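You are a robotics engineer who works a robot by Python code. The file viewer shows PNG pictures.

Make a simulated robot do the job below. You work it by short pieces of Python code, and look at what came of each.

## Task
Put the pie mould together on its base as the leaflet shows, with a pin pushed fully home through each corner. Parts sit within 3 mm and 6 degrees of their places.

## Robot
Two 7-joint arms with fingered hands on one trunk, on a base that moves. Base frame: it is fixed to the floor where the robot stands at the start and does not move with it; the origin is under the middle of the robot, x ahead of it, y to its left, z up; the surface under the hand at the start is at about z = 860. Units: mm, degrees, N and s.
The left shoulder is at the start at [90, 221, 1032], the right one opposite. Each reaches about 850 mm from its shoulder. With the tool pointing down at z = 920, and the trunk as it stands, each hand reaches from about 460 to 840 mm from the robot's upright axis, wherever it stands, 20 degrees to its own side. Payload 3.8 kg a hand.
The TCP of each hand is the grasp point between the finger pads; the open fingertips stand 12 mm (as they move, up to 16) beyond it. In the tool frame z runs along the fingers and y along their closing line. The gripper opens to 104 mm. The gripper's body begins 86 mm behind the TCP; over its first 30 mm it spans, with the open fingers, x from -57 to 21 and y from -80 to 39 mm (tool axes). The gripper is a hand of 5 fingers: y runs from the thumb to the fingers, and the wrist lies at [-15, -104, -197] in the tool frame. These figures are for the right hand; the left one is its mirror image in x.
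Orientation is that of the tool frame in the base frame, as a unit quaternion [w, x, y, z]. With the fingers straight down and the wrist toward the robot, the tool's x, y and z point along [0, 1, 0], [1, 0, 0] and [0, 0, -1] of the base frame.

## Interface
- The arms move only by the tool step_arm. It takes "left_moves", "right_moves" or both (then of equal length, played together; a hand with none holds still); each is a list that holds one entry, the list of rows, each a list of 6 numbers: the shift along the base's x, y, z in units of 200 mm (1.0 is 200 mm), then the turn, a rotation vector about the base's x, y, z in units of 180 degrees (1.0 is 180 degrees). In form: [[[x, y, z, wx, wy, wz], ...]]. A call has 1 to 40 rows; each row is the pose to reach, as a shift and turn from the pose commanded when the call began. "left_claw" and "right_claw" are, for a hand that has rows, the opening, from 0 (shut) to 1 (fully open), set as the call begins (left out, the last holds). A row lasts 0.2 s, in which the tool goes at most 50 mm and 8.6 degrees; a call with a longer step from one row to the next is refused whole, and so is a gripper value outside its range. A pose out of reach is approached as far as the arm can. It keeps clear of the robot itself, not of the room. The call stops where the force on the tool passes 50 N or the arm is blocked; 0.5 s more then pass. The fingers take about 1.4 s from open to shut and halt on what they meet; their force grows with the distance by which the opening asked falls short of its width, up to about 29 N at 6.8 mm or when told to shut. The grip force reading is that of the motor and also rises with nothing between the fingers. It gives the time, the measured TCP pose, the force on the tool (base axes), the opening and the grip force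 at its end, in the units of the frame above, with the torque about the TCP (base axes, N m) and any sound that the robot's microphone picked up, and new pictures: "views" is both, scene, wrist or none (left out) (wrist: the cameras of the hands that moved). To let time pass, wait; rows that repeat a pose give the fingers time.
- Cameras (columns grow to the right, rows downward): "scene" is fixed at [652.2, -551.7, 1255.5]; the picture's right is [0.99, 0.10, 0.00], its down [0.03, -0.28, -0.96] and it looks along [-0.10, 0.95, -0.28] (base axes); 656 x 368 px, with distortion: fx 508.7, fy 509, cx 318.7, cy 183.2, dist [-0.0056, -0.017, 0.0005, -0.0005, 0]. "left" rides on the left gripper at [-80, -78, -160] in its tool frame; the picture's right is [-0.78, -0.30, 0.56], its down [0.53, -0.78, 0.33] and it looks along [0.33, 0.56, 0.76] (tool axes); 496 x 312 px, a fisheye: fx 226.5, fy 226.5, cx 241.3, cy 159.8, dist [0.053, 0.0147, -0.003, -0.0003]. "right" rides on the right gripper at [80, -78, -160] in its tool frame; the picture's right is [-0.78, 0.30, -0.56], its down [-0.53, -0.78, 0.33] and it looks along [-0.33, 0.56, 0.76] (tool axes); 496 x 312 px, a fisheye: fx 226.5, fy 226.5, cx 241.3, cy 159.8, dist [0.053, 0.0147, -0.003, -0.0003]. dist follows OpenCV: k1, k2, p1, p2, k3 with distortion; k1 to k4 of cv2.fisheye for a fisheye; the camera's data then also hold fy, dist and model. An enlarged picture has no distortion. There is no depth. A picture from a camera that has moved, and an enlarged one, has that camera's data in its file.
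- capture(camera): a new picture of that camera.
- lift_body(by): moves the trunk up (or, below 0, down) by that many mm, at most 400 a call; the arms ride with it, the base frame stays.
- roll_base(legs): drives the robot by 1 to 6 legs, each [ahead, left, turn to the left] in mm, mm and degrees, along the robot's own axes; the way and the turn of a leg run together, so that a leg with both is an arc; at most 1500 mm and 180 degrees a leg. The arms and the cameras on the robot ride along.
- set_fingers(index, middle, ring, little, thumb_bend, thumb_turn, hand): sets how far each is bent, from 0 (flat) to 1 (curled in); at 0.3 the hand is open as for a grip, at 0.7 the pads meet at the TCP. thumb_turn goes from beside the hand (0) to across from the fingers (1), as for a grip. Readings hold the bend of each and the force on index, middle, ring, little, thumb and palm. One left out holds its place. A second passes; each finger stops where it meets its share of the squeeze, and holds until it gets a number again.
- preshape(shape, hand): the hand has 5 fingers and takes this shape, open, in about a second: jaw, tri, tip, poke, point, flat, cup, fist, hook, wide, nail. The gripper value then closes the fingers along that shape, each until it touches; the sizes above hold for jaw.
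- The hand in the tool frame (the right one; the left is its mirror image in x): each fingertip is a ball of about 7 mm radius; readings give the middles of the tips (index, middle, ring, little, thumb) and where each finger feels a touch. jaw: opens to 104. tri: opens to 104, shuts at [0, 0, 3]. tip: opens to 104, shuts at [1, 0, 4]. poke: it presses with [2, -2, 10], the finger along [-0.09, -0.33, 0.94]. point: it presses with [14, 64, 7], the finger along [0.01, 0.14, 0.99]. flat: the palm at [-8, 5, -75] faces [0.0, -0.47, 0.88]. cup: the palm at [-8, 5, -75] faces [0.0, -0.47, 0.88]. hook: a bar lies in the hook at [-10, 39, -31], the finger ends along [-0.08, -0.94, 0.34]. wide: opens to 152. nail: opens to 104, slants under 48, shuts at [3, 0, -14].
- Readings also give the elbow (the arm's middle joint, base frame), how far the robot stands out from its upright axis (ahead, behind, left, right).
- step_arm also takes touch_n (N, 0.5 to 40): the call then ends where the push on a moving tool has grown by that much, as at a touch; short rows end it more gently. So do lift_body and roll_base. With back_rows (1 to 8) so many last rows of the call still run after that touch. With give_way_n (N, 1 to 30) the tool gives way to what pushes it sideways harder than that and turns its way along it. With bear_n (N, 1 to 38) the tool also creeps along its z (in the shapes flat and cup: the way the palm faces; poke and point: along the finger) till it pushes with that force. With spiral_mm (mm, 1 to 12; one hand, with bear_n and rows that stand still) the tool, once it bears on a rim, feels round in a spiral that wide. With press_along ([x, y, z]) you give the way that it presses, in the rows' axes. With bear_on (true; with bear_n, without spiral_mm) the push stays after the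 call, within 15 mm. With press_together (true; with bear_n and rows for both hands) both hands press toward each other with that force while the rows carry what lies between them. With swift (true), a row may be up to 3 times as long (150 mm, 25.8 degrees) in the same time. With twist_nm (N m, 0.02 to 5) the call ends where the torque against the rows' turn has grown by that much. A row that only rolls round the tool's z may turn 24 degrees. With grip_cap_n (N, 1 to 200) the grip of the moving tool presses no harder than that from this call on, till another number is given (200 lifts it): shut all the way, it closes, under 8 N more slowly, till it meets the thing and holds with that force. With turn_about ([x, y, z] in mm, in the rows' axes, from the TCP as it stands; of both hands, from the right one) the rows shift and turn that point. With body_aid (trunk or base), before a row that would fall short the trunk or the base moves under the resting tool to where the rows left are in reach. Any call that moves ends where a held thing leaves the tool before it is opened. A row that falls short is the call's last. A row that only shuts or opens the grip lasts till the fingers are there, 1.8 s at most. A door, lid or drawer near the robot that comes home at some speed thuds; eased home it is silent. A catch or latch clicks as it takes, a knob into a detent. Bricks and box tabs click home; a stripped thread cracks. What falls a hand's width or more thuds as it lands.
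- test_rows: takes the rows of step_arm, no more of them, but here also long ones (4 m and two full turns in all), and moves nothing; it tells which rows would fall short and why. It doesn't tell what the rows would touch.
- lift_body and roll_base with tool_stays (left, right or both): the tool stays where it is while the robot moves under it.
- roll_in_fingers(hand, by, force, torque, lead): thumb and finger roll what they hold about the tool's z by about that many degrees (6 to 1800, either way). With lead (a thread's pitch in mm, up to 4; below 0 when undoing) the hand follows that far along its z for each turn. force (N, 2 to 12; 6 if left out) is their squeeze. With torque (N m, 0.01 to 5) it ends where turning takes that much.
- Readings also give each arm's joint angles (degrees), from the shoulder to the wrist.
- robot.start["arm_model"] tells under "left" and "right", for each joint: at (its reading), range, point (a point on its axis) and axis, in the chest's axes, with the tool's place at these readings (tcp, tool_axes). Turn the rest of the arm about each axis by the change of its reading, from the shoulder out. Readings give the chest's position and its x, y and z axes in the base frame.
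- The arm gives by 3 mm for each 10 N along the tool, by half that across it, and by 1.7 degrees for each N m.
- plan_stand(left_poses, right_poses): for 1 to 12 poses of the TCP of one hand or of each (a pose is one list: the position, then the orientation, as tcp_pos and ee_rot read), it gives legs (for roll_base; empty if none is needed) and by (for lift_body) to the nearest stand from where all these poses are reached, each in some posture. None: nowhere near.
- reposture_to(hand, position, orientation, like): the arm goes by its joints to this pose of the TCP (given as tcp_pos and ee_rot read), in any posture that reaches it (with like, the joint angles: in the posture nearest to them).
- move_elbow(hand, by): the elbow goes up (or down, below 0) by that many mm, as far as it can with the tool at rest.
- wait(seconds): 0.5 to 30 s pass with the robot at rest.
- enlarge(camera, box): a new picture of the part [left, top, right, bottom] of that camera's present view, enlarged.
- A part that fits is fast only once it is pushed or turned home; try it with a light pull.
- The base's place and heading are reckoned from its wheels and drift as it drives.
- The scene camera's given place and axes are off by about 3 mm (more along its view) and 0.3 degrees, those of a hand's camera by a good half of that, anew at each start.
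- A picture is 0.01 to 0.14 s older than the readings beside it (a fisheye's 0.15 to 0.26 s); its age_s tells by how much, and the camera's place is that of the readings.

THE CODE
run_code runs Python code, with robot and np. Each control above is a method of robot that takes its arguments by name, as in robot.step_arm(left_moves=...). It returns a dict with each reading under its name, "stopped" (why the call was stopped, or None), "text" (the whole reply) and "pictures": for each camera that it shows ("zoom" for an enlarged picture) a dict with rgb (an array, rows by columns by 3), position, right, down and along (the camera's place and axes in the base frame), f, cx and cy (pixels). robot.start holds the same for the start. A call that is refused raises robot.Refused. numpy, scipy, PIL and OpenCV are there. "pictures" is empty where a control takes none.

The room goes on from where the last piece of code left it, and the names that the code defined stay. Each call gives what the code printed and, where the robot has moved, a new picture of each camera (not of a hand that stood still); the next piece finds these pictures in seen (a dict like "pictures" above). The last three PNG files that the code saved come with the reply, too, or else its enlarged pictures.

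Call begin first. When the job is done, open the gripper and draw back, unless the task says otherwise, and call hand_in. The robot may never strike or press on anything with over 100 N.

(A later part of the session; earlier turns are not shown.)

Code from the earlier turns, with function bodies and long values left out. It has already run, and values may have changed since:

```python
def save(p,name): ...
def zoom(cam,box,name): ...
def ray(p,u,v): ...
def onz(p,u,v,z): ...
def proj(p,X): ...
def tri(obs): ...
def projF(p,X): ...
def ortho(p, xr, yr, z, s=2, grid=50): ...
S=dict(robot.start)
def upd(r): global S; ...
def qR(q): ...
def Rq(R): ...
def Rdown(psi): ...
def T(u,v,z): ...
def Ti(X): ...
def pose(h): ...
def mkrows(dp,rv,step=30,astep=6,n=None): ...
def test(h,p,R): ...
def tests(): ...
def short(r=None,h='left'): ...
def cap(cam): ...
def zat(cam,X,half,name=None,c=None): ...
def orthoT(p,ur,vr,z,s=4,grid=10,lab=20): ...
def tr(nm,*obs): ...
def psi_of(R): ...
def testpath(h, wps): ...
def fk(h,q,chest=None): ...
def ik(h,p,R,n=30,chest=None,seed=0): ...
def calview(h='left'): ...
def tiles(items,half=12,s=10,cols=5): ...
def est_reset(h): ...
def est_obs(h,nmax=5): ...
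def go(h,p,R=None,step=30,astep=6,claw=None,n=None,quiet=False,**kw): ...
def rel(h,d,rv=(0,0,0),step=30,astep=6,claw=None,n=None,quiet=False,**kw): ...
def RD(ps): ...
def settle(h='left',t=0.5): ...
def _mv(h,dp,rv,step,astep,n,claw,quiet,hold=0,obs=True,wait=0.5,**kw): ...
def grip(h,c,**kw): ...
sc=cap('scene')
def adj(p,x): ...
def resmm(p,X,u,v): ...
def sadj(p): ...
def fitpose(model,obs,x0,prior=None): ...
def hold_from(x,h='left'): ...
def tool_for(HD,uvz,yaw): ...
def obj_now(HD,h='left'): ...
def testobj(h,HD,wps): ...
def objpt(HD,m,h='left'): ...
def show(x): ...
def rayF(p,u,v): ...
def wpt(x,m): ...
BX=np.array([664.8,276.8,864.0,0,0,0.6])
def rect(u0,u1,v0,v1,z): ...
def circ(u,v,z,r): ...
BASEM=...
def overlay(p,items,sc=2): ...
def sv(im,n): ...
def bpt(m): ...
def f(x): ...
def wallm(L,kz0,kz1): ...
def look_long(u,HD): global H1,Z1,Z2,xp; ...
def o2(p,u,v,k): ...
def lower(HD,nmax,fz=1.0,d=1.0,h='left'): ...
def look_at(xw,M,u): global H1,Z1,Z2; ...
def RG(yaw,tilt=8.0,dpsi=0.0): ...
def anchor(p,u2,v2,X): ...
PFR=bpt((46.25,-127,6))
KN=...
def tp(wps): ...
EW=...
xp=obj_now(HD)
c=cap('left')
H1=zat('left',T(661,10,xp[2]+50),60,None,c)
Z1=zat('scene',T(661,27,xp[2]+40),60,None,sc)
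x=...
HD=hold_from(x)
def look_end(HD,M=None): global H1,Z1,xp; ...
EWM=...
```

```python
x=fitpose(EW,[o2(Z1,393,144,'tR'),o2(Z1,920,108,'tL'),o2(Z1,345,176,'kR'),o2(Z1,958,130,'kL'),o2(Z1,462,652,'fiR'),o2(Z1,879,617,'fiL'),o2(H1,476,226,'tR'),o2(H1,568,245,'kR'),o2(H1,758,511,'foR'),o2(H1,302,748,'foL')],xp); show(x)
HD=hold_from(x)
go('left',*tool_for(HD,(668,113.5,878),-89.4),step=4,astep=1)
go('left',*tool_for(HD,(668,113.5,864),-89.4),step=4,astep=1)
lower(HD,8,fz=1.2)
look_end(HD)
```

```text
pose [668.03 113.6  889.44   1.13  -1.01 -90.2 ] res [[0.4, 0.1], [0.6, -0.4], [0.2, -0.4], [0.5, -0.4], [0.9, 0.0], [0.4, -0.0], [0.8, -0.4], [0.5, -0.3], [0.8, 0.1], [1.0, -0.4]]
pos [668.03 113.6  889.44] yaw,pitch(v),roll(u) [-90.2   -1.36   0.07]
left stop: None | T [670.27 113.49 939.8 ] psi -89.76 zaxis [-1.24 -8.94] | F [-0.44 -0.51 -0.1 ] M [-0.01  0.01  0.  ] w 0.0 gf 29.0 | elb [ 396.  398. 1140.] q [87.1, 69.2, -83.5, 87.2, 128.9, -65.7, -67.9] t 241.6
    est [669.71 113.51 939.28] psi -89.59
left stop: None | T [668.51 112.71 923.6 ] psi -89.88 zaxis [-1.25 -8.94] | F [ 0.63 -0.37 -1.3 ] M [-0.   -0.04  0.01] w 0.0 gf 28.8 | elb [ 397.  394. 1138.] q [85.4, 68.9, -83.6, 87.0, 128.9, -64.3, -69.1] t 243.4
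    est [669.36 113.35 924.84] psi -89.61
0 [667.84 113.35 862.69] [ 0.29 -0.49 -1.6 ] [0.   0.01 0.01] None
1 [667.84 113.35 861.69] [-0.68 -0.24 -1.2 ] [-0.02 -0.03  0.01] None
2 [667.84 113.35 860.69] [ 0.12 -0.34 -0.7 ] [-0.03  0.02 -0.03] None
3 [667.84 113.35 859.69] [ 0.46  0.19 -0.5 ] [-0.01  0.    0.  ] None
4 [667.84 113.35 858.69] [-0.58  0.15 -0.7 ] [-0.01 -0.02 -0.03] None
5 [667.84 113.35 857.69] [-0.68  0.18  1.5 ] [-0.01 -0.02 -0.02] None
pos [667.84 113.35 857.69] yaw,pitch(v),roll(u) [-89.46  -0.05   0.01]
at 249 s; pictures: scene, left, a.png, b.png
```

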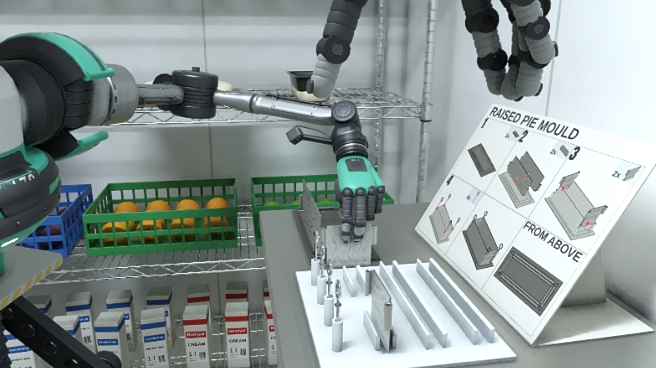

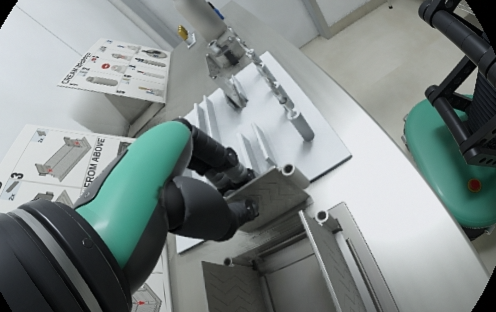

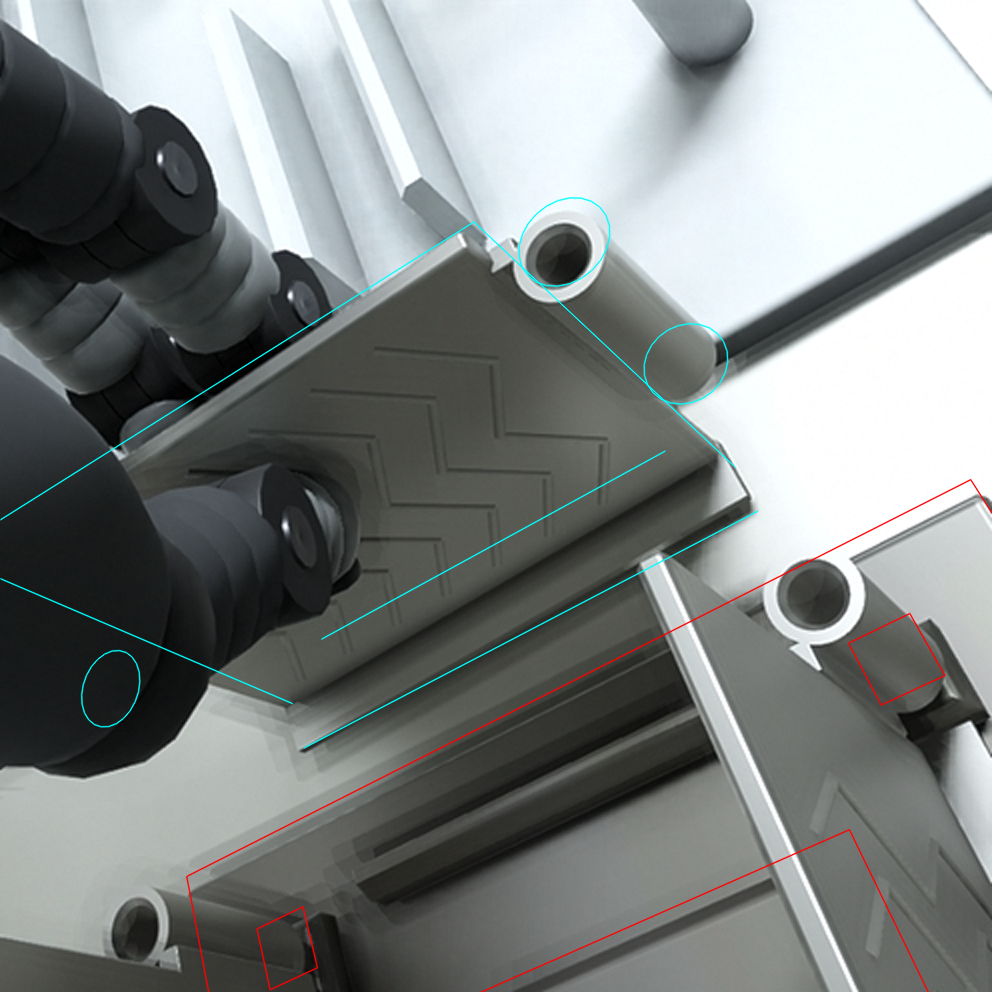

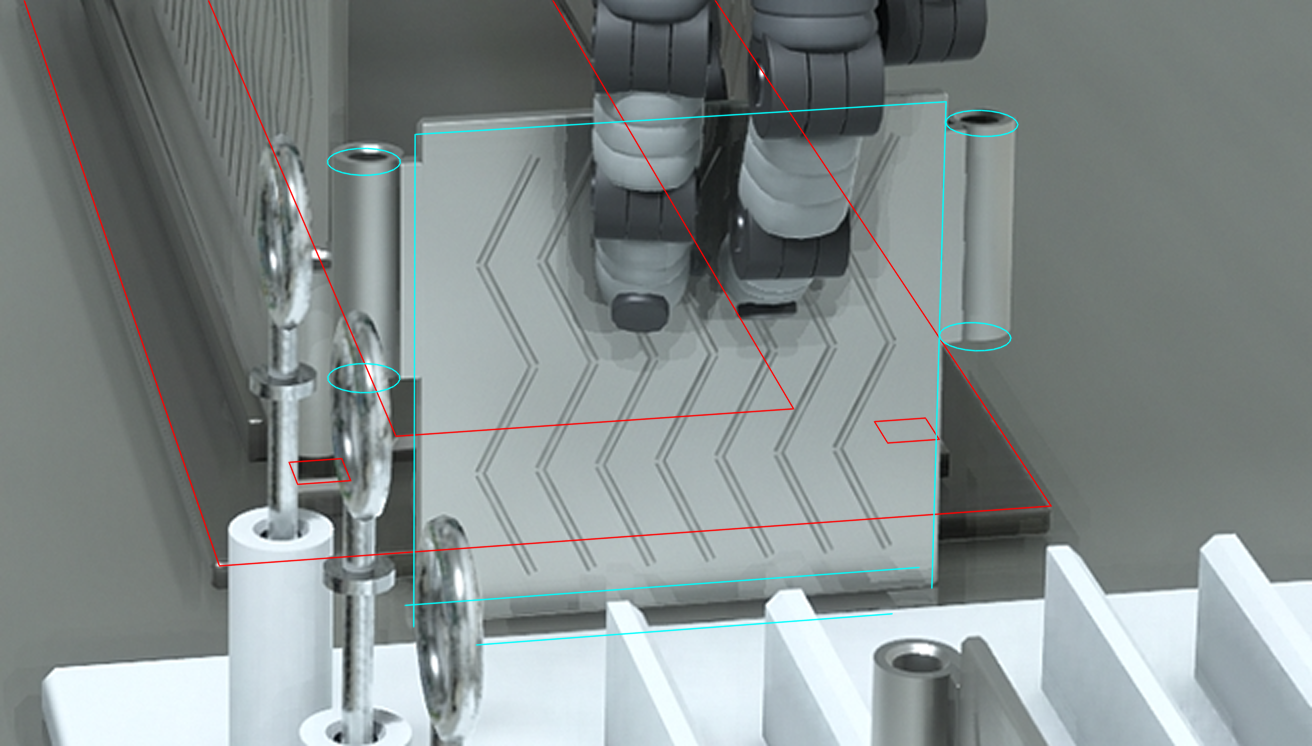

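```python
rel('left',(0,0,0.5),n=1,obs=False,quiet=True)
grip('left',0.08)
grip('left',0.22)
rel('left',(0,0,45),step=6)
Z1=zat('scene',T(668,113,900),55,'a.png',sc)
go('left',T(668,113,1015),step=15)
go('left',T(668,113,1015),RG(0),step=15)
go('left',T(668,113,1015),RG(90.5),step=15)
go('left',T(668,113,970),RG(90.5),step=10)
xw=np.array([668.3,113.5,859,0,0,-89.5]); c=cap('left')
H1=zat('left',wpt(xw,(0,15,40)),60,None,c); Z1=zat('scene',wpt(xw,(0,0,45)),55,None,sc)
it=[(BX,BASEM,(255,0,0)),(xw,EWM,(0,255,255))]
sv(overlay(H1,it),'b.png'); sv(overlay(sadj(Z1),it),'c.png')
```

```text
left stop: None | T [668.51 112.3  920.6 ] psi -89.88 zaxis [-1.25 -8.94] | F [-0.78 -0.62  0.1 ] M [-0.01  0.   -0.03] w 8.8 gf 0.0 | elb [ 396.  397. 1137.] q [84.9, 68.4, -84.5, 86.2, 129.2, -63.6, -70.2] t 252.2
    est [669.36 113.35 919.34] psi -89.61
    tips [[-7.8, 11.0, 3.7], [9.2, 11.6, 3.8], [24.6, -8.0, -56.4], [37.4, -7.8, -63.1], [0.4, -12.0, 3.4]] ff [0.0, 0.0, 0.1, 0.0, 0.0, 0.0]
left stop: None | T [668.54 112.39 920.6 ] psi -89.88 zaxis [-1.25 -8.94] | F [0.46 0.19 0.  ] M [ 0.02 -0.01  0.01] w 24.2 gf 0.0 | elb [ 396.  397. 1137.] q [84.9, 68.4, -84.5, 86.2, 129.2, -63.6, -70.2] t 253.2
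    est [669.36 113.35 919.34] psi -89.61
    tips [[-8.5, 17.7, 2.9], [8.9, 19.2, 4.2], [25.2, -8.4, -54.8], [36.9, -7.3, -61.7], [-0.4, -18.8, 2.7]] ff [0.0, 0.1, 0.1, 0.0, 0.1, 0.0]
left stop: None | T [669.34 112.7  965.1 ] psi -89.88 zaxis [-1.25 -8.94] | F [0.15 0.17 0.2 ] M [-0.   -0.01 -0.04] w 24.2 gf 0.1 | elb [ 394.  400. 1145.] q [88.3, 69.2, -81.7, 87.6, 128.3, -67.8, -65.4] t 255.7
    est [669.36 113.22 964.49] psi -89.66
left stop: None | T [ 668.79  113.77 1014.6 ] psi -89.62 zaxis [-1.57 -8.89] | F [-0.03 -0.1  -0.1 ] M [ 0.   -0.03  0.02] w 24.2 gf 0.1 | elb [ 398.  395. 1162.] q [97.5, 69.4, -84.2, 87.4, 129.9, -72.7, -61.0] t 257.7
    est [ 668.16  113.15 1014.92] psi -89.65
left stop: None | T [ 669.    112.99 1014.  ] psi 0.07 zaxis [8.25 0.18] | F [-0.83 -0.41 -0.2 ] M [-0.01 -0.03  0.  ] w 24.2 gf 0.2 | elb [ 378.  414. 1166.] q [99.1, 74.3, -85.6, 125.5, 52.2, -76.8, 69.1] t 261.5
    est [ 668.2  113.  1014.8] psi 0.01
left stop: None | T [ 668.03  112.42 1016.6 ] psi 90.73 zaxis [0.27 7.91] | F [ 0.29 -0.08  0.3 ] M [-0.    0.02  0.  ] w 24.2 gf 0.1 | elb [ 469.  248. 1263.] q [124.1, 32.3, -121.4, 87.2, 91.3, -115.3, 148.4] t 265.9
    est [ 668.01  112.88 1015.32] psi 90.55
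left stop: None | T [667.74 113.32 971.5 ] psi 90.72 zaxis [0.15 7.93] | F [-0.41  0.   -0.7 ] M [ 0.02 -0.01 -0.01] w 24.2 gf 0.0 | elb [ 477.  238. 1253.] q [120.8, 30.9, -125.5, 87.1, 91.3, -109.4, 151.1] t 267.7
    est [667.95 113.06 970.3 ] psi 90.54
at 268 s; pictures: scene, left, a.png, b.png, c.png
```

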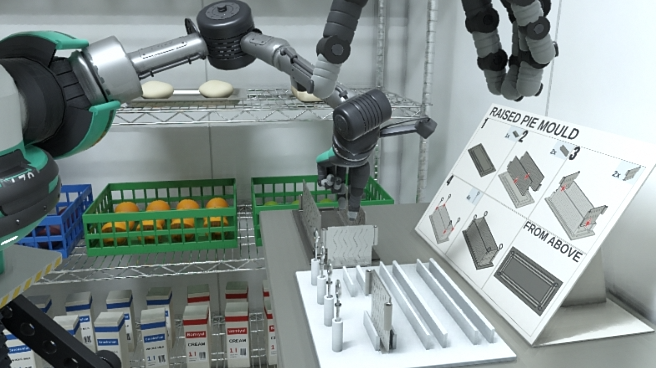

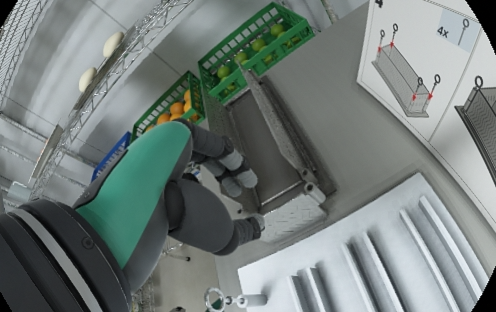

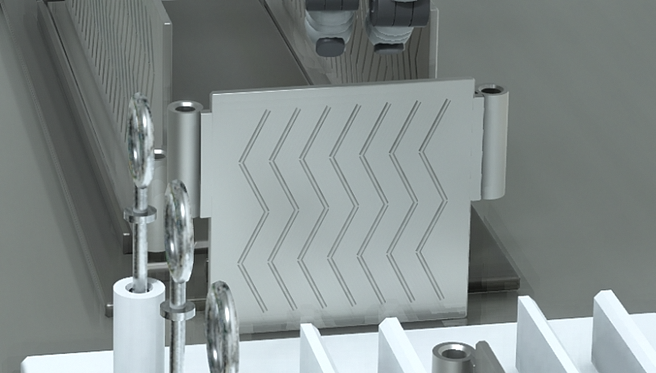

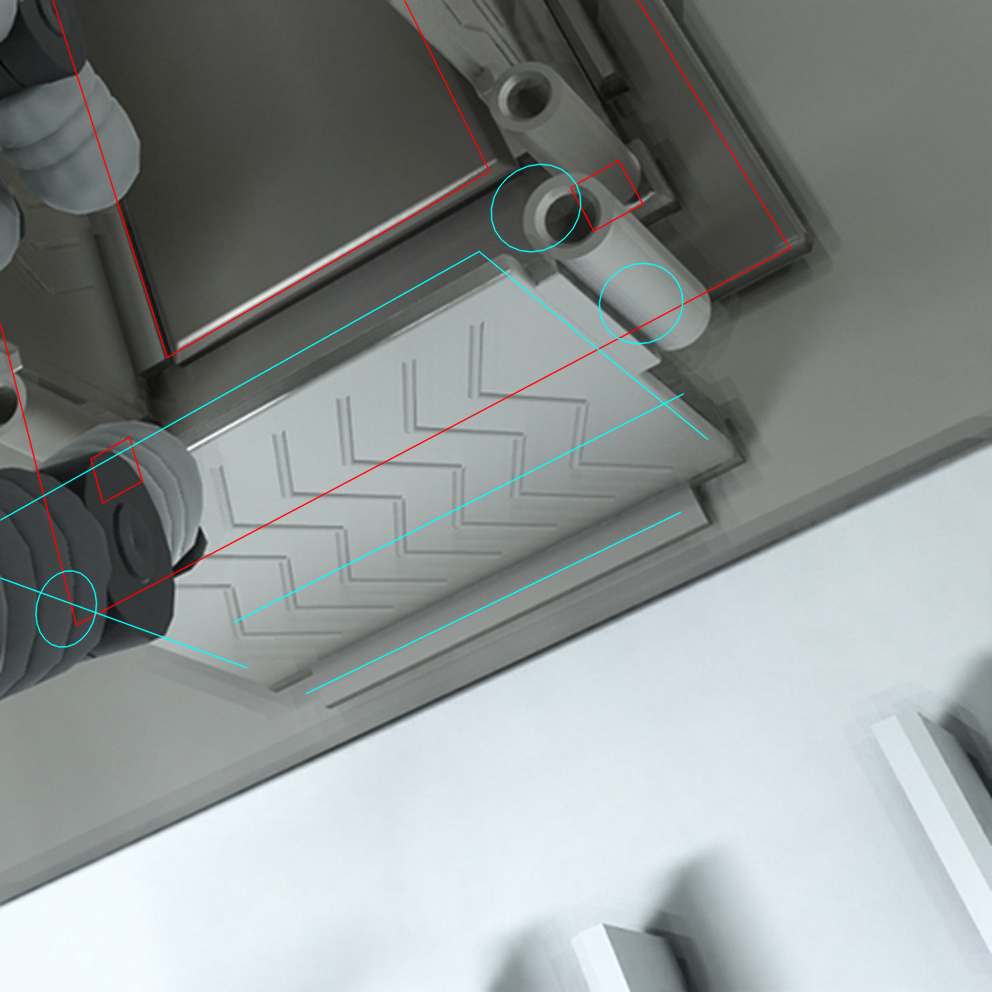

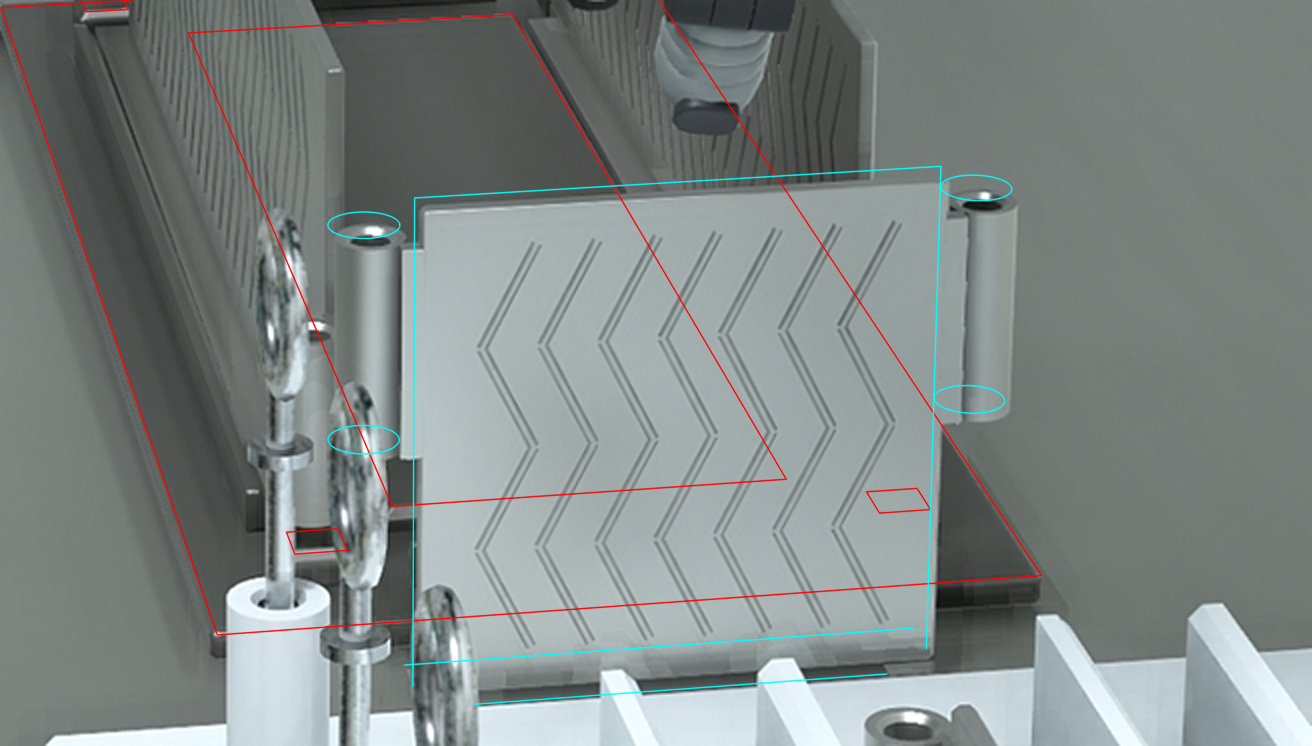

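```python
Ha=anchor(H1,525,98,T(*(KN['FR']+[0.3,-0.7,0])))
x=fitpose(EW,[o2(Z1,424,207,'tR'),o2(Z1,941,180,'tL'),o2(Z1,369,237,'kR'),o2(Z1,982,202,'kL'),o2(Ha,510,260,'tL'),o2(Ha,568,214,'kL'),o2(Ha,708,524,'fiL'),o2(Ha,328,707,'fiR')],xw); show(x)
XE=x.copy()
```

```text
anchor shift [-1.4  -0.91 -0.34]
pose [669.09 109.68 857.69  -0.8   -0.84 -89.89] res [[-0.3, 0.6], [1.3, 0.0], [0.3, 0.2], [0.5, 0.1], [-0.6, -0.3], [-0.7, 0.0], [-0.2, 0.4], [-0.4, -0.2]]
pos [669.09 109.68 857.69] yaw,pitch(v),roll(u) [-89.89  -0.03  -1.04]
at 268 s; pictures: none, as the robot has not moved
```

```python
go('left',T(669,110.8,945),RG(90.2),step=8,touch_n=3)
go('left',T(669,110.8,921),RG(90.2),step=8,touch_n=3)
grip('left',0.12)
H1=zat('left',T(690,110,925),45,'a.png')
grip('left',0.0)
rel('left',(0,0,8),step=3)
rel('left',(0,0,32),step=6)
HD=hold_from(np.array([669,110.5,899,0,0,-89.8]))
def look_end(HD,side=-1):
    global H1,Z1,xp
    xp=obj_now(HD); c=cap('left')
    H1=zat('left',wpt(xp,(0,15*side,40)),60,None,c); Z1=zat('scene',wpt(xp,(0,0,35)),55,None,sc)
    it=[(BX,BASEM,(255,0,0)),(xp,EWM,(0,255,255))]
    sv(overlay(H1,it),'b.png'); sv(overlay(sadj(Z1),it),'c.png'); show(xp)
look_end(HD,1)
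```

```text
left stop: None | T [669.63 109.42 945.1 ] psi 90.11 zaxis [-0.37  8.  ] | F [-0.38  1.34 -0.3 ] M [0.02 0.01 0.02] w 24.2 gf 0.0 | elb [ 480.  233. 1239.] q [117.6, 29.8, -125.7, 85.8, 90.1, -107.6, 151.5] t 269.6
    est [669.13 110.52 945.02] psi 90.18
left stop: None | T [669.22 109.84 920.4 ] psi 90.23 zaxis [-0.27  7.98] | F [ 0.34 -0.29  0.  ] M [ 0.04 -0.01  0.04] w 24.2 gf 0.0 | elb [ 485.  227. 1233.] q [115.9, 28.6, -127.9, 85.2, 90.1, -104.6, 152.9] t 271.7
    est [669.04 110.61 920.88] psi 90.21
left stop: None | T [669.1  109.77 920.5 ] psi 90.23 zaxis [-0.27  7.98] | F [-0.9   0.13  0.1 ] M [ 0.   -0.02 -0.02] w 10.8 gf 0.1 | elb [ 485.  227. 1233.] q [115.9, 28.6, -127.9, 85.2, 90.1, -104.6, 152.9] t 273.4
    est [669.04 110.61 920.88] psi 90.21
    tips [[-9.0, 13.0, 3.8], [8.9, 14.6, 4.3], [25.0, -7.0, -54.5], [36.2, -8.7, -62.4], [0.4, -15.5, 4.4]] ff [0.1, 0.0, 0.1, 0.0, 0.1, 0.1]
left stop: None | T [669.98 110.78 921.  ] psi 90.23 zaxis [-0.27  7.98] | F [-0.54 -0.48  1.  ] M [-0.01 -0.02  0.  ] w 0.0 gf 29.1 | elb [ 485.  227. 1233.] q [115.8, 28.6, -127.9, 85.2, 90.1, -104.5, 152.9] t 274.9
    est [669.04 110.61 920.88] psi 90.21
    tips [[-6.8, 6.8, 4.2], [8.3, 7.2, 4.5], [24.5, -6.9, -61.5], [36.7, -6.5, -65.6], [0.5, -4.7, 3.1]] ff [13.0, 15.0, 0.0, 0.0, 28.1, 0.0]
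left stop: None | T [668.28 110.6  928.6 ] psi 90.24 zaxis [-0.16  7.97] | F [ 0.51 -0.44 -0.3 ] M [-0.03  0.03  0.02] w 0.0 gf 29.0 | elb [ 483.  231. 1236.] q [116.6, 29.1, -127.5, 85.6, 90.2, -105.3, 152.5] t 276.5
    est [668.89 110.61 928.82] psi 90.21
left stop: None | T [669.66 110.76 960.3 ] psi 90.24 zaxis [-0.16  7.97] | F [ 0.02 -0.73 -0.4 ] M [ 0.01  0.02 -0.03] w 0.0 gf 28.8 | elb [ 475.  235. 1251.] q [119.6, 30.1, -125.9, 86.5, 91.0, -108.4, 151.0] t 278.6
    est [669.04 110.64 960.72] psi 90.22
pos [669.  110.5 899. ] yaw,pitch(v),roll(u) [-89.8   0.   -0. ]
at 279 s; pictures: scene, left, a.png, b.png, c.png
```

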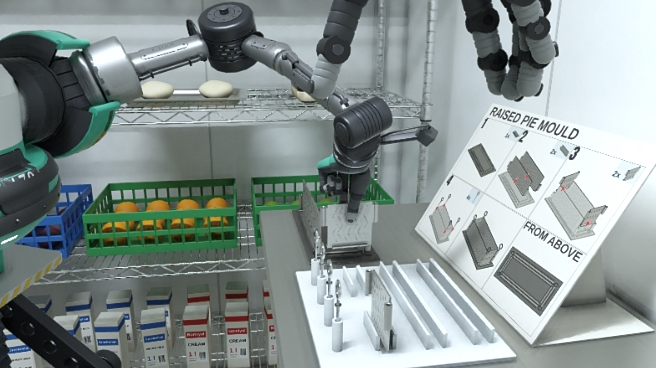

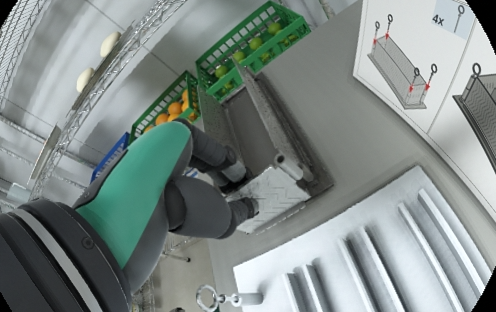

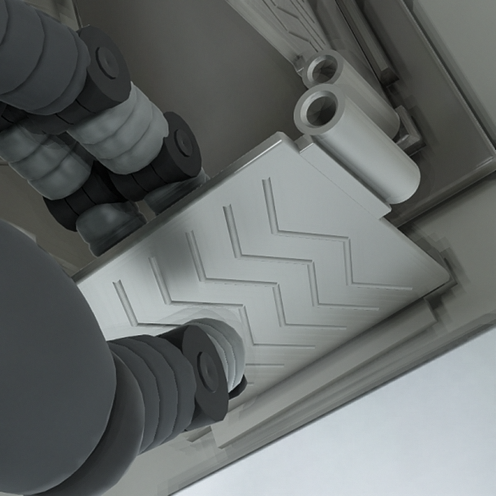

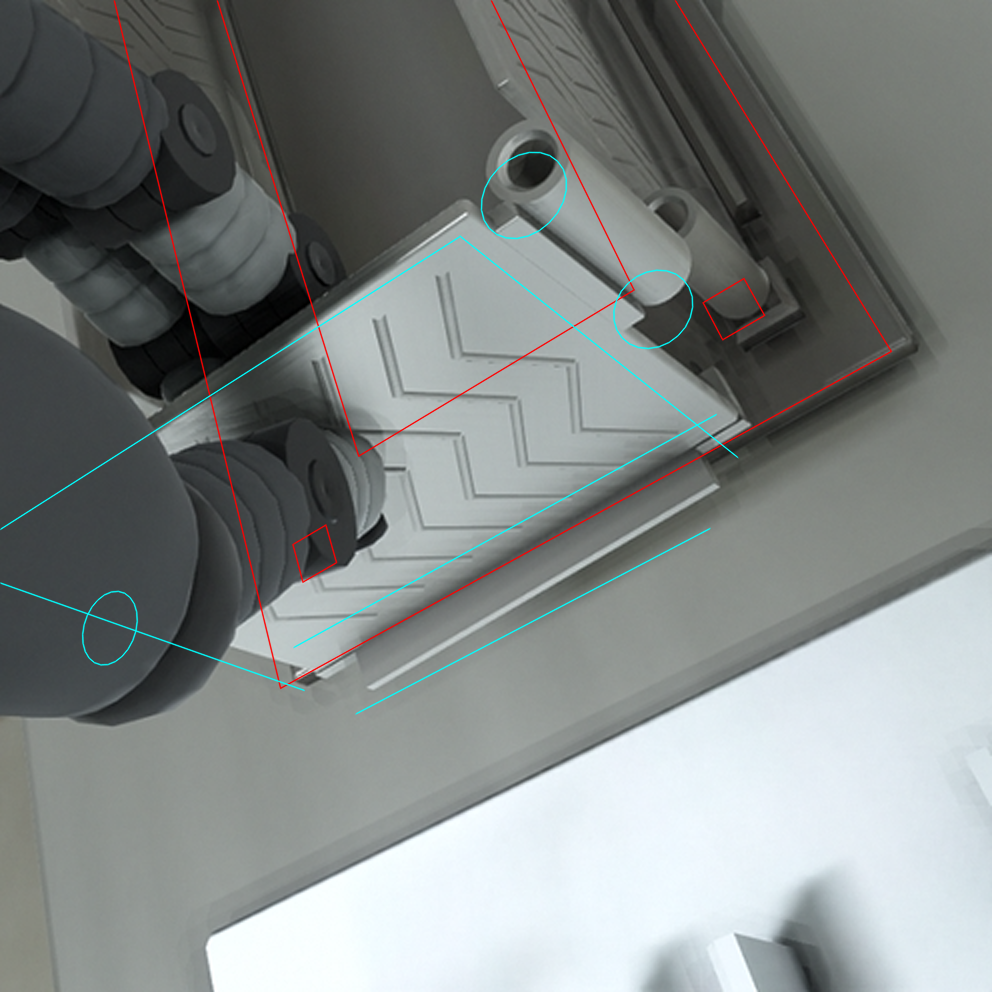

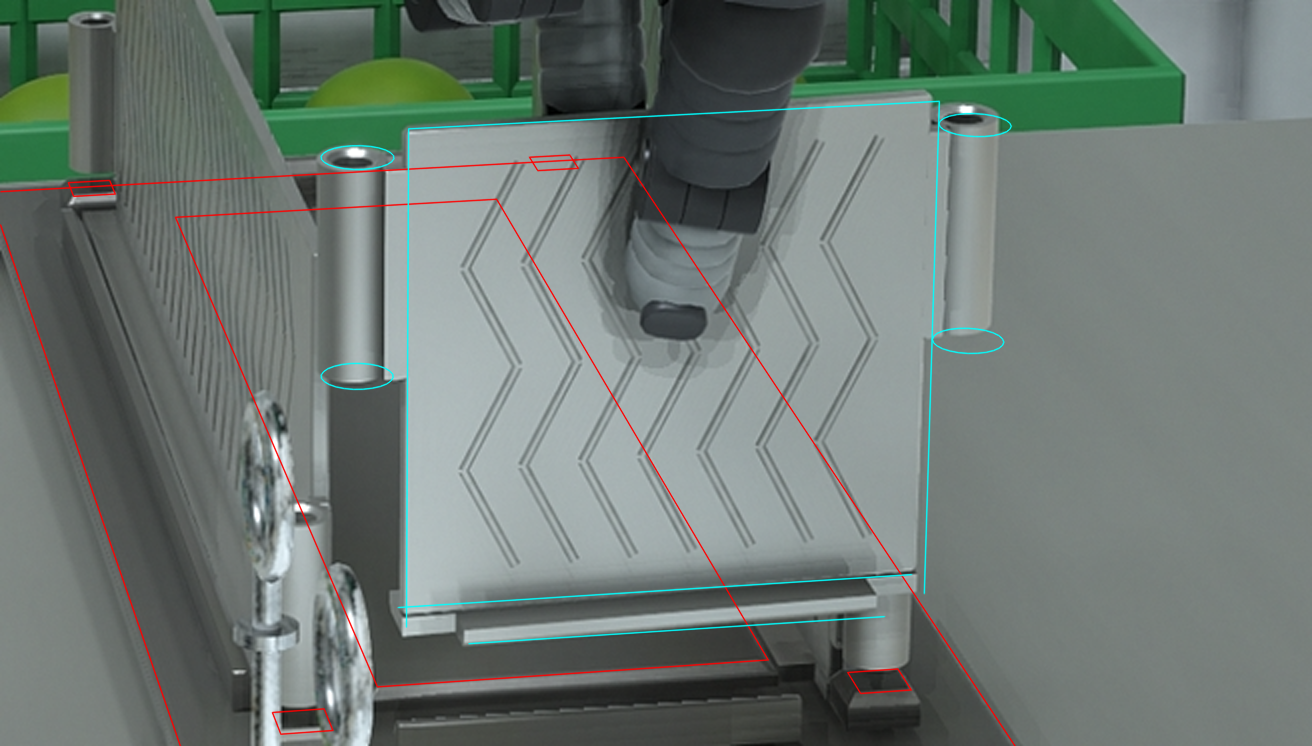

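```python
EW.update({'tR':(0,-39.5,80.3),'tL':(0,39.5,80.3),'kR':(-4.4,-46.25,75),'kL':(-4.4,46.25,75)})
EWM=[[(0,-39.5,3),(0,-39.5,80.3),(0,39.5,80.3),(0,39.5,3)],[(-7.4,-39.5,3),(-7.4,39.5,3)],[(7.4,-31.5,3),(7.4,31.5,3)]]
for s_ in(-1,1): EWM+=circ(-4.4,s_*46.25,75,5.3)+circ(-4.4,s_*46.25,41.3,5.3)
Ha=anchor(H1,750,303,PFR)
x=fitpose(EW,[o2(Z1,406,129,'tR'),o2(Z1,931,91,'tL'),o2(Z1,351,158,'kR'),o2(Z1,964,116,'kL'),o2(Z1,464,632,'fiR'),o2(Z1,875,596,'fiL'),o2(Ha,470,205,'tL'),o2(Ha,531,163,'kL'),o2(Ha,717,484,'fiL'),o2(Ha,368,687,'fiR')],xp); show(x)
HD=hold_from(x)
EL=Ti(bpt((0,122.6,0))); ER=Ti(bpt((0,-122.6,0))); print(EL,ER)
go('left',*tool_for(HD,(668,112,968),-89.4),step=10)
go('left',*tool_for(HD,EL+[0,2,104],-89.4),step=15)
go('left',*tool_for(HD,EL+[0,2,86],-89.4),step=6)
look_end(HD,1)
```

```text
anchor shift [-2.89  0.34  0.64]
pose [668.98 115.2  899.63   1.83   1.28 -87.76] res [[-0.2, 0.1], [-0.1, 0.3], [0.3, -0.2], [0.0, -0.4], [0.2, 0.1], [0.2, 0.2], [0.2, 0.1], [-0.1, -0.1], [-0.5, 0.2], [0.0, -0.1]]
pos [668.98 115.2  899.63] yaw,pitch(v),roll(u) [-87.76  -0.31   2.  ]
[663.52 399.39 864.  ] [666.08 154.21 864.  ]
left stop: None | T [ 669.42  111.03 1029.7 ] psi 88.59 zaxis [-0.28  6.28] | F [-0.81 -0.72 -1.3 ] M [0.01 0.02 0.03] w 0.0 gf 28.6 | elb [ 465.  249. 1280.] q [127.4, 32.1, -123.6, 87.5, 93.5, -113.2, 145.4] t 281.1
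    est [ 668.55  109.85 1029.3 ] psi 88.56
left stop: None | T [ 661.74  400.06 1028.  ] psi 88.59 zaxis [-0.28  6.28] | F [-0.59 -0.67 -0.8 ] M [-0.03 -0.    0.  ] w 0.0 gf 28.6 | elb [ 351.  424. 1210.] q [136.6, 76.3, -127.1, 97.2, 59.9, -111.3, 113.0] t 286.1
    est [ 663.43  399.17 1028.96] psi 88.56
left stop: None | T [ 664.2   397.97 1011.  ] psi 88.47 zaxis [-0.48  5.62] | F [ 0.05  0.19 -0.6 ] M [-0.03 -0.    0.01] w 0.0 gf 28.2 | elb [ 355.  423. 1204.] q [134.5, 76.5, -127.2, 97.1, 60.0, -109.3, 114.4] t 287.8
    est [ 663.92  398.76 1011.16] psi 88.53
pos [663.54 401.12 949.96] yaw,pitch(v),roll(u) [-89.41   0.05  -0.08]
at 288 s; pictures: scene, left, b.png, c.png
```

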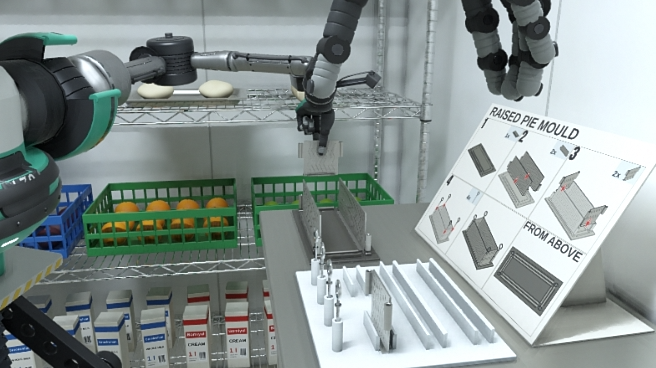

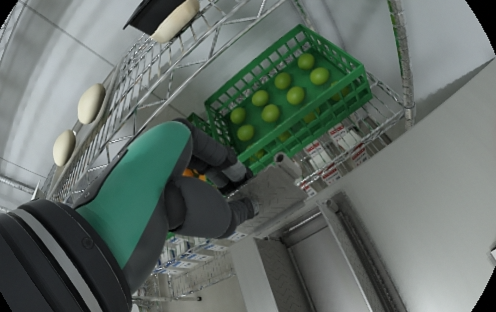

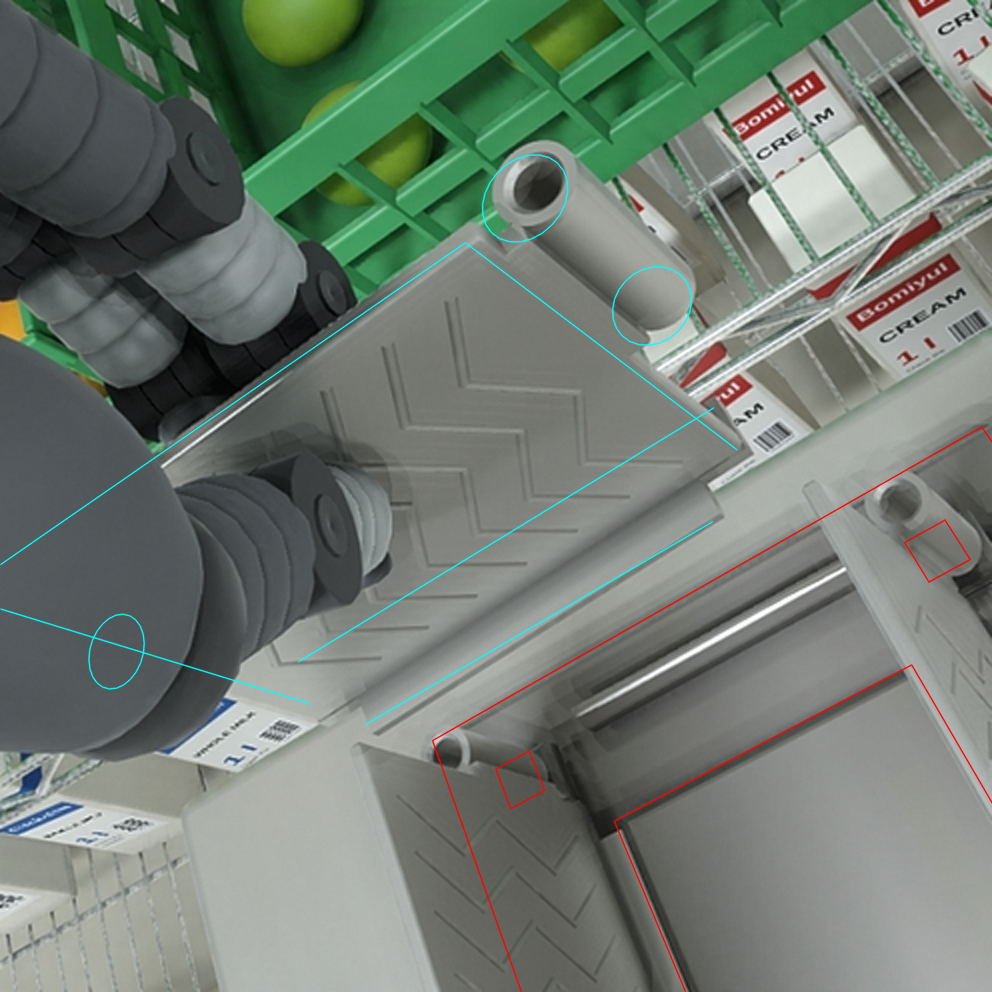

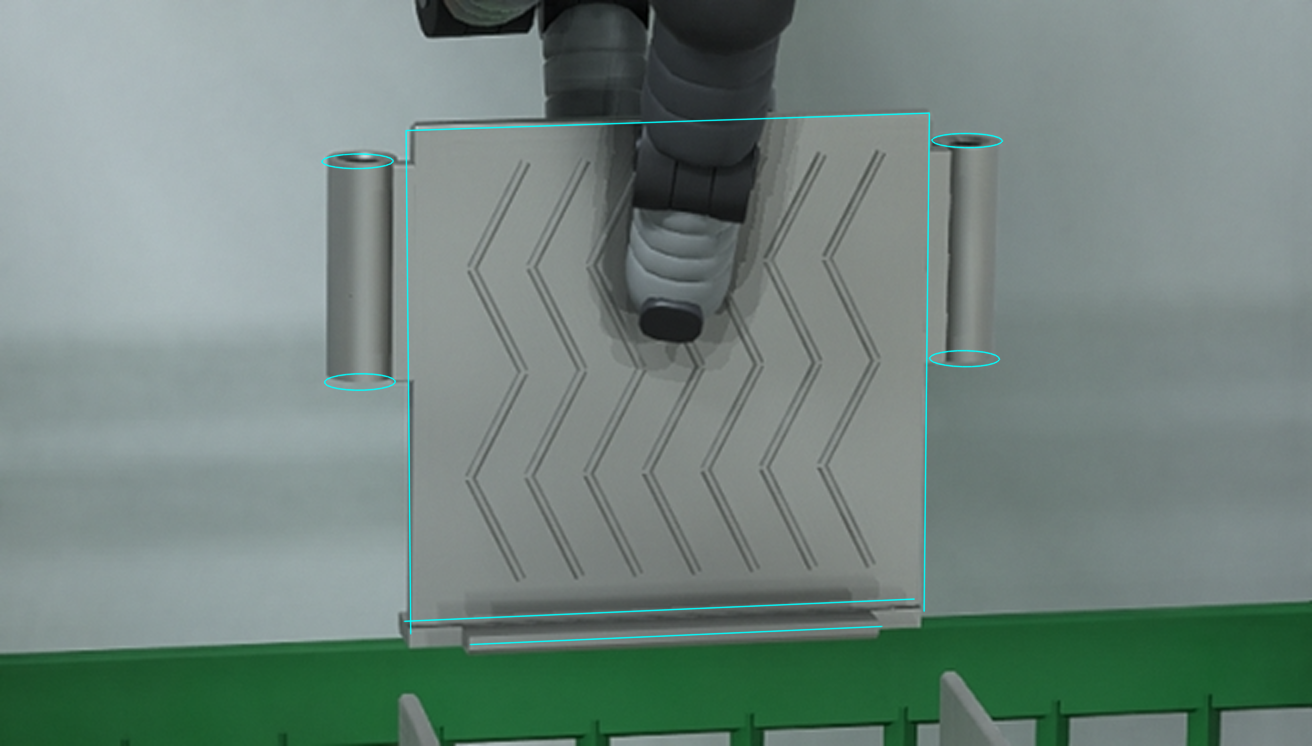

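```python
Ha=anchor(H1,622,826,bpt((-31.8,112.3,4.3)))
x=fitpose(EW,[o2(Z1,413,123,'tR'),o2(Z1,929,111,'tL'),o2(Z1,360,158,'kR'),o2(Z1,966,141,'kL'),o2(Z1,467,642,'fiR'),o2(Z1,878,626,'fiL'),o2(Ha,477,226,'tL'),o2(Ha,533,183,'kL'),o2(Ha,722,515,'fiL'),o2(Ha,373,733,'fiR')],xp); show(x)
HD=hold_from(x)
go('left',*tool_for(HD,EL+[0,3,82],-89.4),step=3,astep=1)
go('left',*tool_for(HD,EL+[0,2.5,47],-89.4),step=4,touch_n=2)
def look_end(HD,side=-1,zc=35,half=55):
    global H1,Z1,xp
    xp=obj_now(HD); c=cap('left')
    H1=zat('left',wpt(xp,(0,15*side,zc)),60,None,c); Z1=zat('scene',wpt(xp,(0,0,zc-5)),half,None,sc)
    it=[(BX,BASEM,(255,0,0)),(xp,EWM,(0,255,255)),(BX,KNM,(255,255,0))]
    sv(overlay(H1,it),'b.png'); sv(overlay(sadj(Z1),it),'c.png'); show(xp)
KNM=[]
for a in(-1,1):
    for b in(-1,1): KNM+=circ(a*46.25,b*127,39.8,5.3)
look_end(HD,1,zc=25,half=62)
```

```text
anchor shift [-0.87  1.28  0.69]
pose [663.18 401.76 949.93  -1.37   0.04 -87.31] res [[-0.3, 0.4], [0.1, 0.2], [0.2, -0.2], [-0.1, -0.1], [0.5, -0.1], [0.1, -0.1], [0.0, -0.0], [0.1, -0.1], [-0.6, 0.3], [-0.0, -0.0]]
pos [663.18 401.76 949.93] yaw,pitch(v),roll(u) [-87.31   0.88  -0.87]
left stop: None | T [ 664.03  398.12 1007.  ] psi 86.35 zaxis [1.2  6.76] | F [ 0.55 -0.66 -0.8 ] M [ 0.01  0.01 -0.01] w 0.0 gf 29.0 | elb [ 350.  428. 1197.] q [134.5, 78.2, -127.5, 99.7, 57.4, -108.1, 114.1] t 289.3
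    est [ 663.34  398.4  1007.15] psi 86.50
left stop: None | T [663.05 399.92 972.9 ] psi 86.34 zaxis [1.08 6.78] | F [ 0.6  -0.47 -0.5 ] M [-0.02  0.01 -0.01] w 0.0 gf 29.3 | elb [ 350.  432. 1191.] q [130.4, 78.5, -128.2, 100.1, 56.6, -104.6, 117.2] t 292.2
    est [663.15 398.36 972.33] psi 86.50
pos [663.54 402.29 911.14] yaw,pitch(v),roll(u) [-89.44  -0.05   0.  ]
at 292 s; pictures: scene, left, b.png, c.png
```

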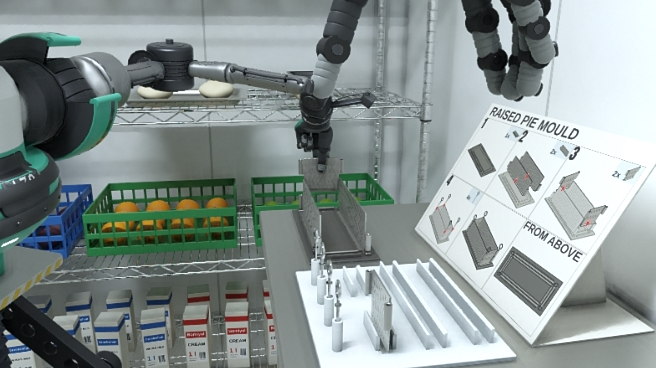

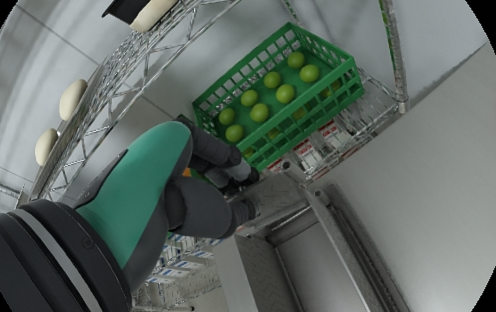

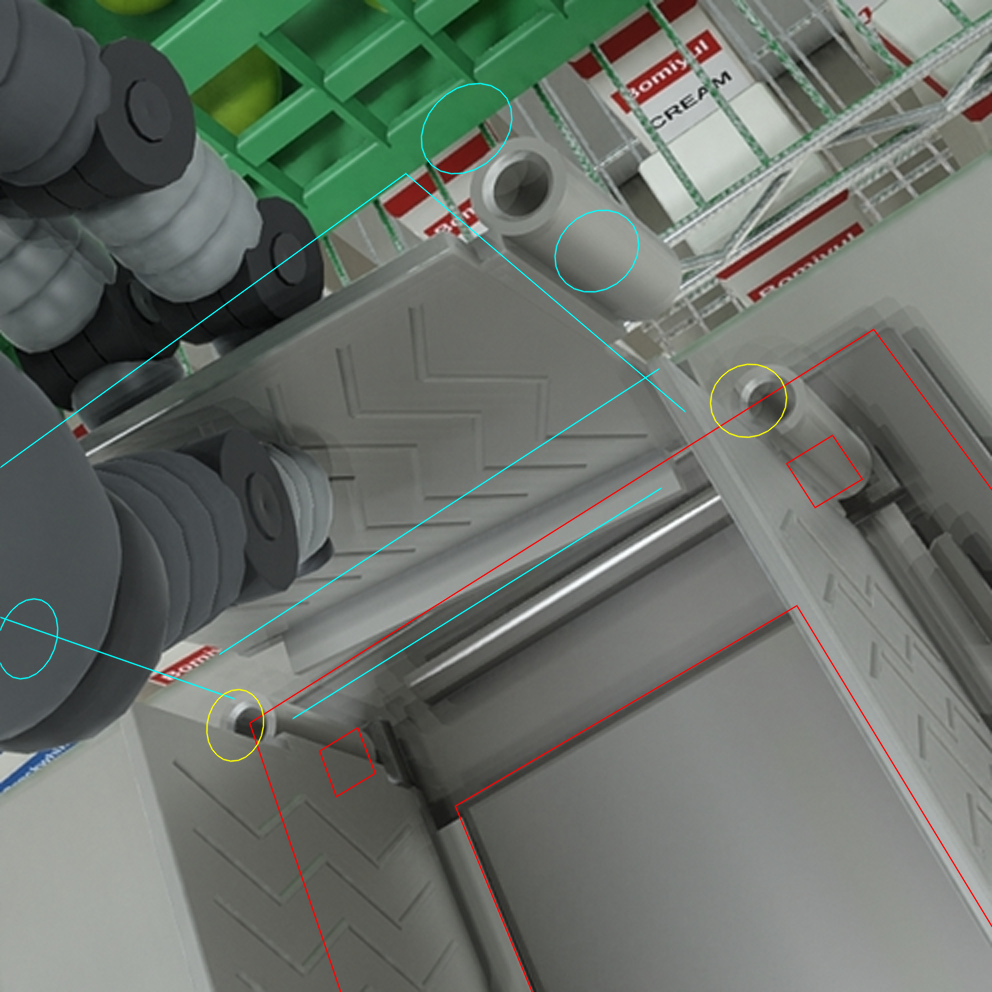

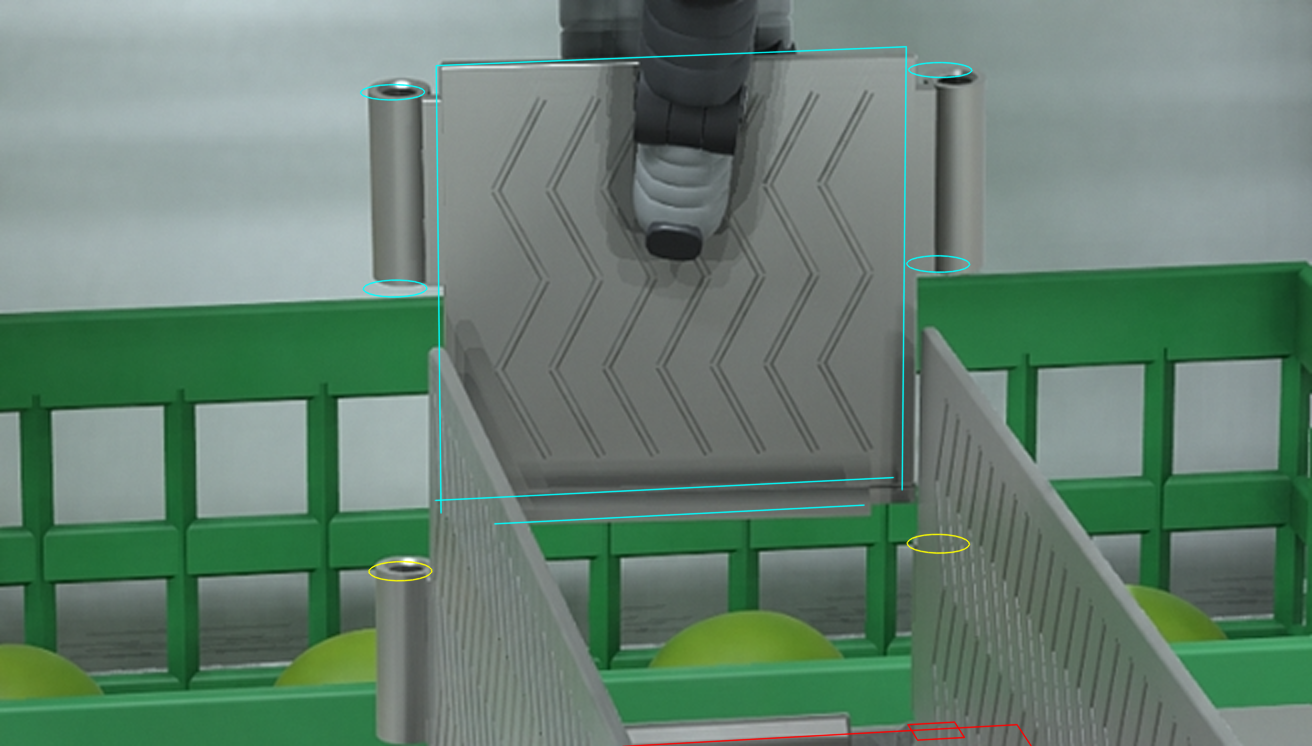

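```python
Ha=anchor(H1,467,809,bpt((-31.8,112.3,4.3)))
x=fitpose(EW,[o2(Z1,442,64,'tR'),o2(Z1,917,56,'tL'),o2(Z1,399,89,'kR'),o2(Z1,954,78,'kL'),o2(Z1,868,506,'fiL'),o2(Ha,452,240,'tL'),o2(Ha,522,186,'kL'),o2(Ha,680,487,'fiL'),o2(Ha,297,675,'fiR')],xp); show(x)
print(S['left_fingertips'],S['left_finger forces'],S['left_bend'])
for k in('foL','foR','tL','tR','bL','bR'): print(k,Ti(wpt(x,EW[k]))-EL)
```

```text
anchor shift [-1.37  1.08  0.92]
pose [665.22 406.04 911.71   5.3    4.22 -95.65] res [[-0.4, 0.3], [-0.0, 0.1], [-0.1, -0.2], [0.1, -0.2], [-0.1, -0.2], [0.6, -0.2], [-0.0, -0.0], [0.0, 0.2], [-0.0, -0.0]]
pos [665.22 406.04 911.71] yaw,pitch(v),roll(u) [-95.69  -0.97   5.93]
[[-12.2, 4.2, 4.0], [9.1, 6.2, 4.0], [25.3, -5.4, -65.0], [37.9, -4.7, -70.9], [-0.4, -5.8, 2.3]] [14.6, 14.4, 0.1, 0.0, 29.1, 0.0] [0.71, 0.7, 1.0, 1.0, 0.7, 1.0]
foL [41.69  9.69 51.72]
foR [-36.91  17.62  51.2 ]
tL [ 39.64  -5.61 127.83]
tR [-38.96   2.32 127.31]
bL [40.75  2.39 50.95]
bR [-37.45  10.28  50.43]
at 292 s; pictures: none, as the robot has not moved
```

```python
HD=hold_from(x)
rel('left',(-1,3,4),step=3)
rel('left',(0,0,56),step=8)
go('left',*tool_for(HD,(668,112,972),-89.4),step=15,astep=1.5)
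go('left',*tool_for(HD,(668,112,880),-89.4),step=8)
look_end(HD,1)
print(S['left_fingertips'],S['left_finger forces'],S['left_bend'])
```

```text
left stop: None | T [662.97 402.01 975.8 ] psi 86.34 zaxis [1.08 6.78] | F [ 0.38 -0.92 -0.7 ] M [0.   0.01 0.01] w 0.0 gf 28.9 | elb [ 347.  429. 1192.] q [130.7, 78.8, -128.0, 100.0, 56.4, -104.9, 116.5] t 293.5
    est [662.31 401.49 976.22] psi 86.47
left stop: None | T [ 661.29  401.51 1032.4 ] psi 86.34 zaxis [1.08 6.78] | F [-0.24  0.68 -1.5 ] M [ 0.01 -0.   -0.02] w 0.0 gf 28.9 | elb [ 345.  430. 1199.] q [134.3, 78.8, -123.0, 99.3, 56.6, -111.3, 110.8] t 295.8
    est [ 662.11  401.49 1032.26] psi 86.44
left stop: None | T [ 667.5  110.8 1034.4] psi 92.88 zaxis [-0.47  1.08] | F [-0.22 -0.05 -0.4 ] M [-0.01  0.01 -0.03] w 0.0 gf 28.5 | elb [ 461.  257. 1277.] q [128.1, 34.6, -122.2, 86.8, 96.9, -112.2, 147.6] t 300.7
    est [ 667.2   110.57 1033.37] psi 92.82
left stop: None | T [667.39 111.55 941.4 ] psi 92.88 zaxis [-0.47  1.08] | F [ 0.22  0.46 -0.5 ] M [-0.05  0.02  0.  ] w 0.0 gf 28.8 | elb [ 472.  253. 1243.] q [119.1, 33.8, -125.6, 87.9, 93.3, -103.1, 152.8] t 304.1
    est [667.17 110.73 941.17] psi 92.82
pos [667.99 112.26 880.06] yaw,pitch(v),roll(u) [-89.38   0.06   0.05]
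[[-7.5, 6.5, 3.4], [8.9, 6.1, 3.1], [25.3, -5.4, -65.0], [37.9, -4.7, -70.9], [-0.4, -5.8, 2.3]] [12.5, 12.8, 0.0, 0.0, 25.2, 0.0] [0.7, 0.71, 1.0, 1.0, 0.7, 1.0]
at 304 s; pictures: scene, left, b.png, c.png
```

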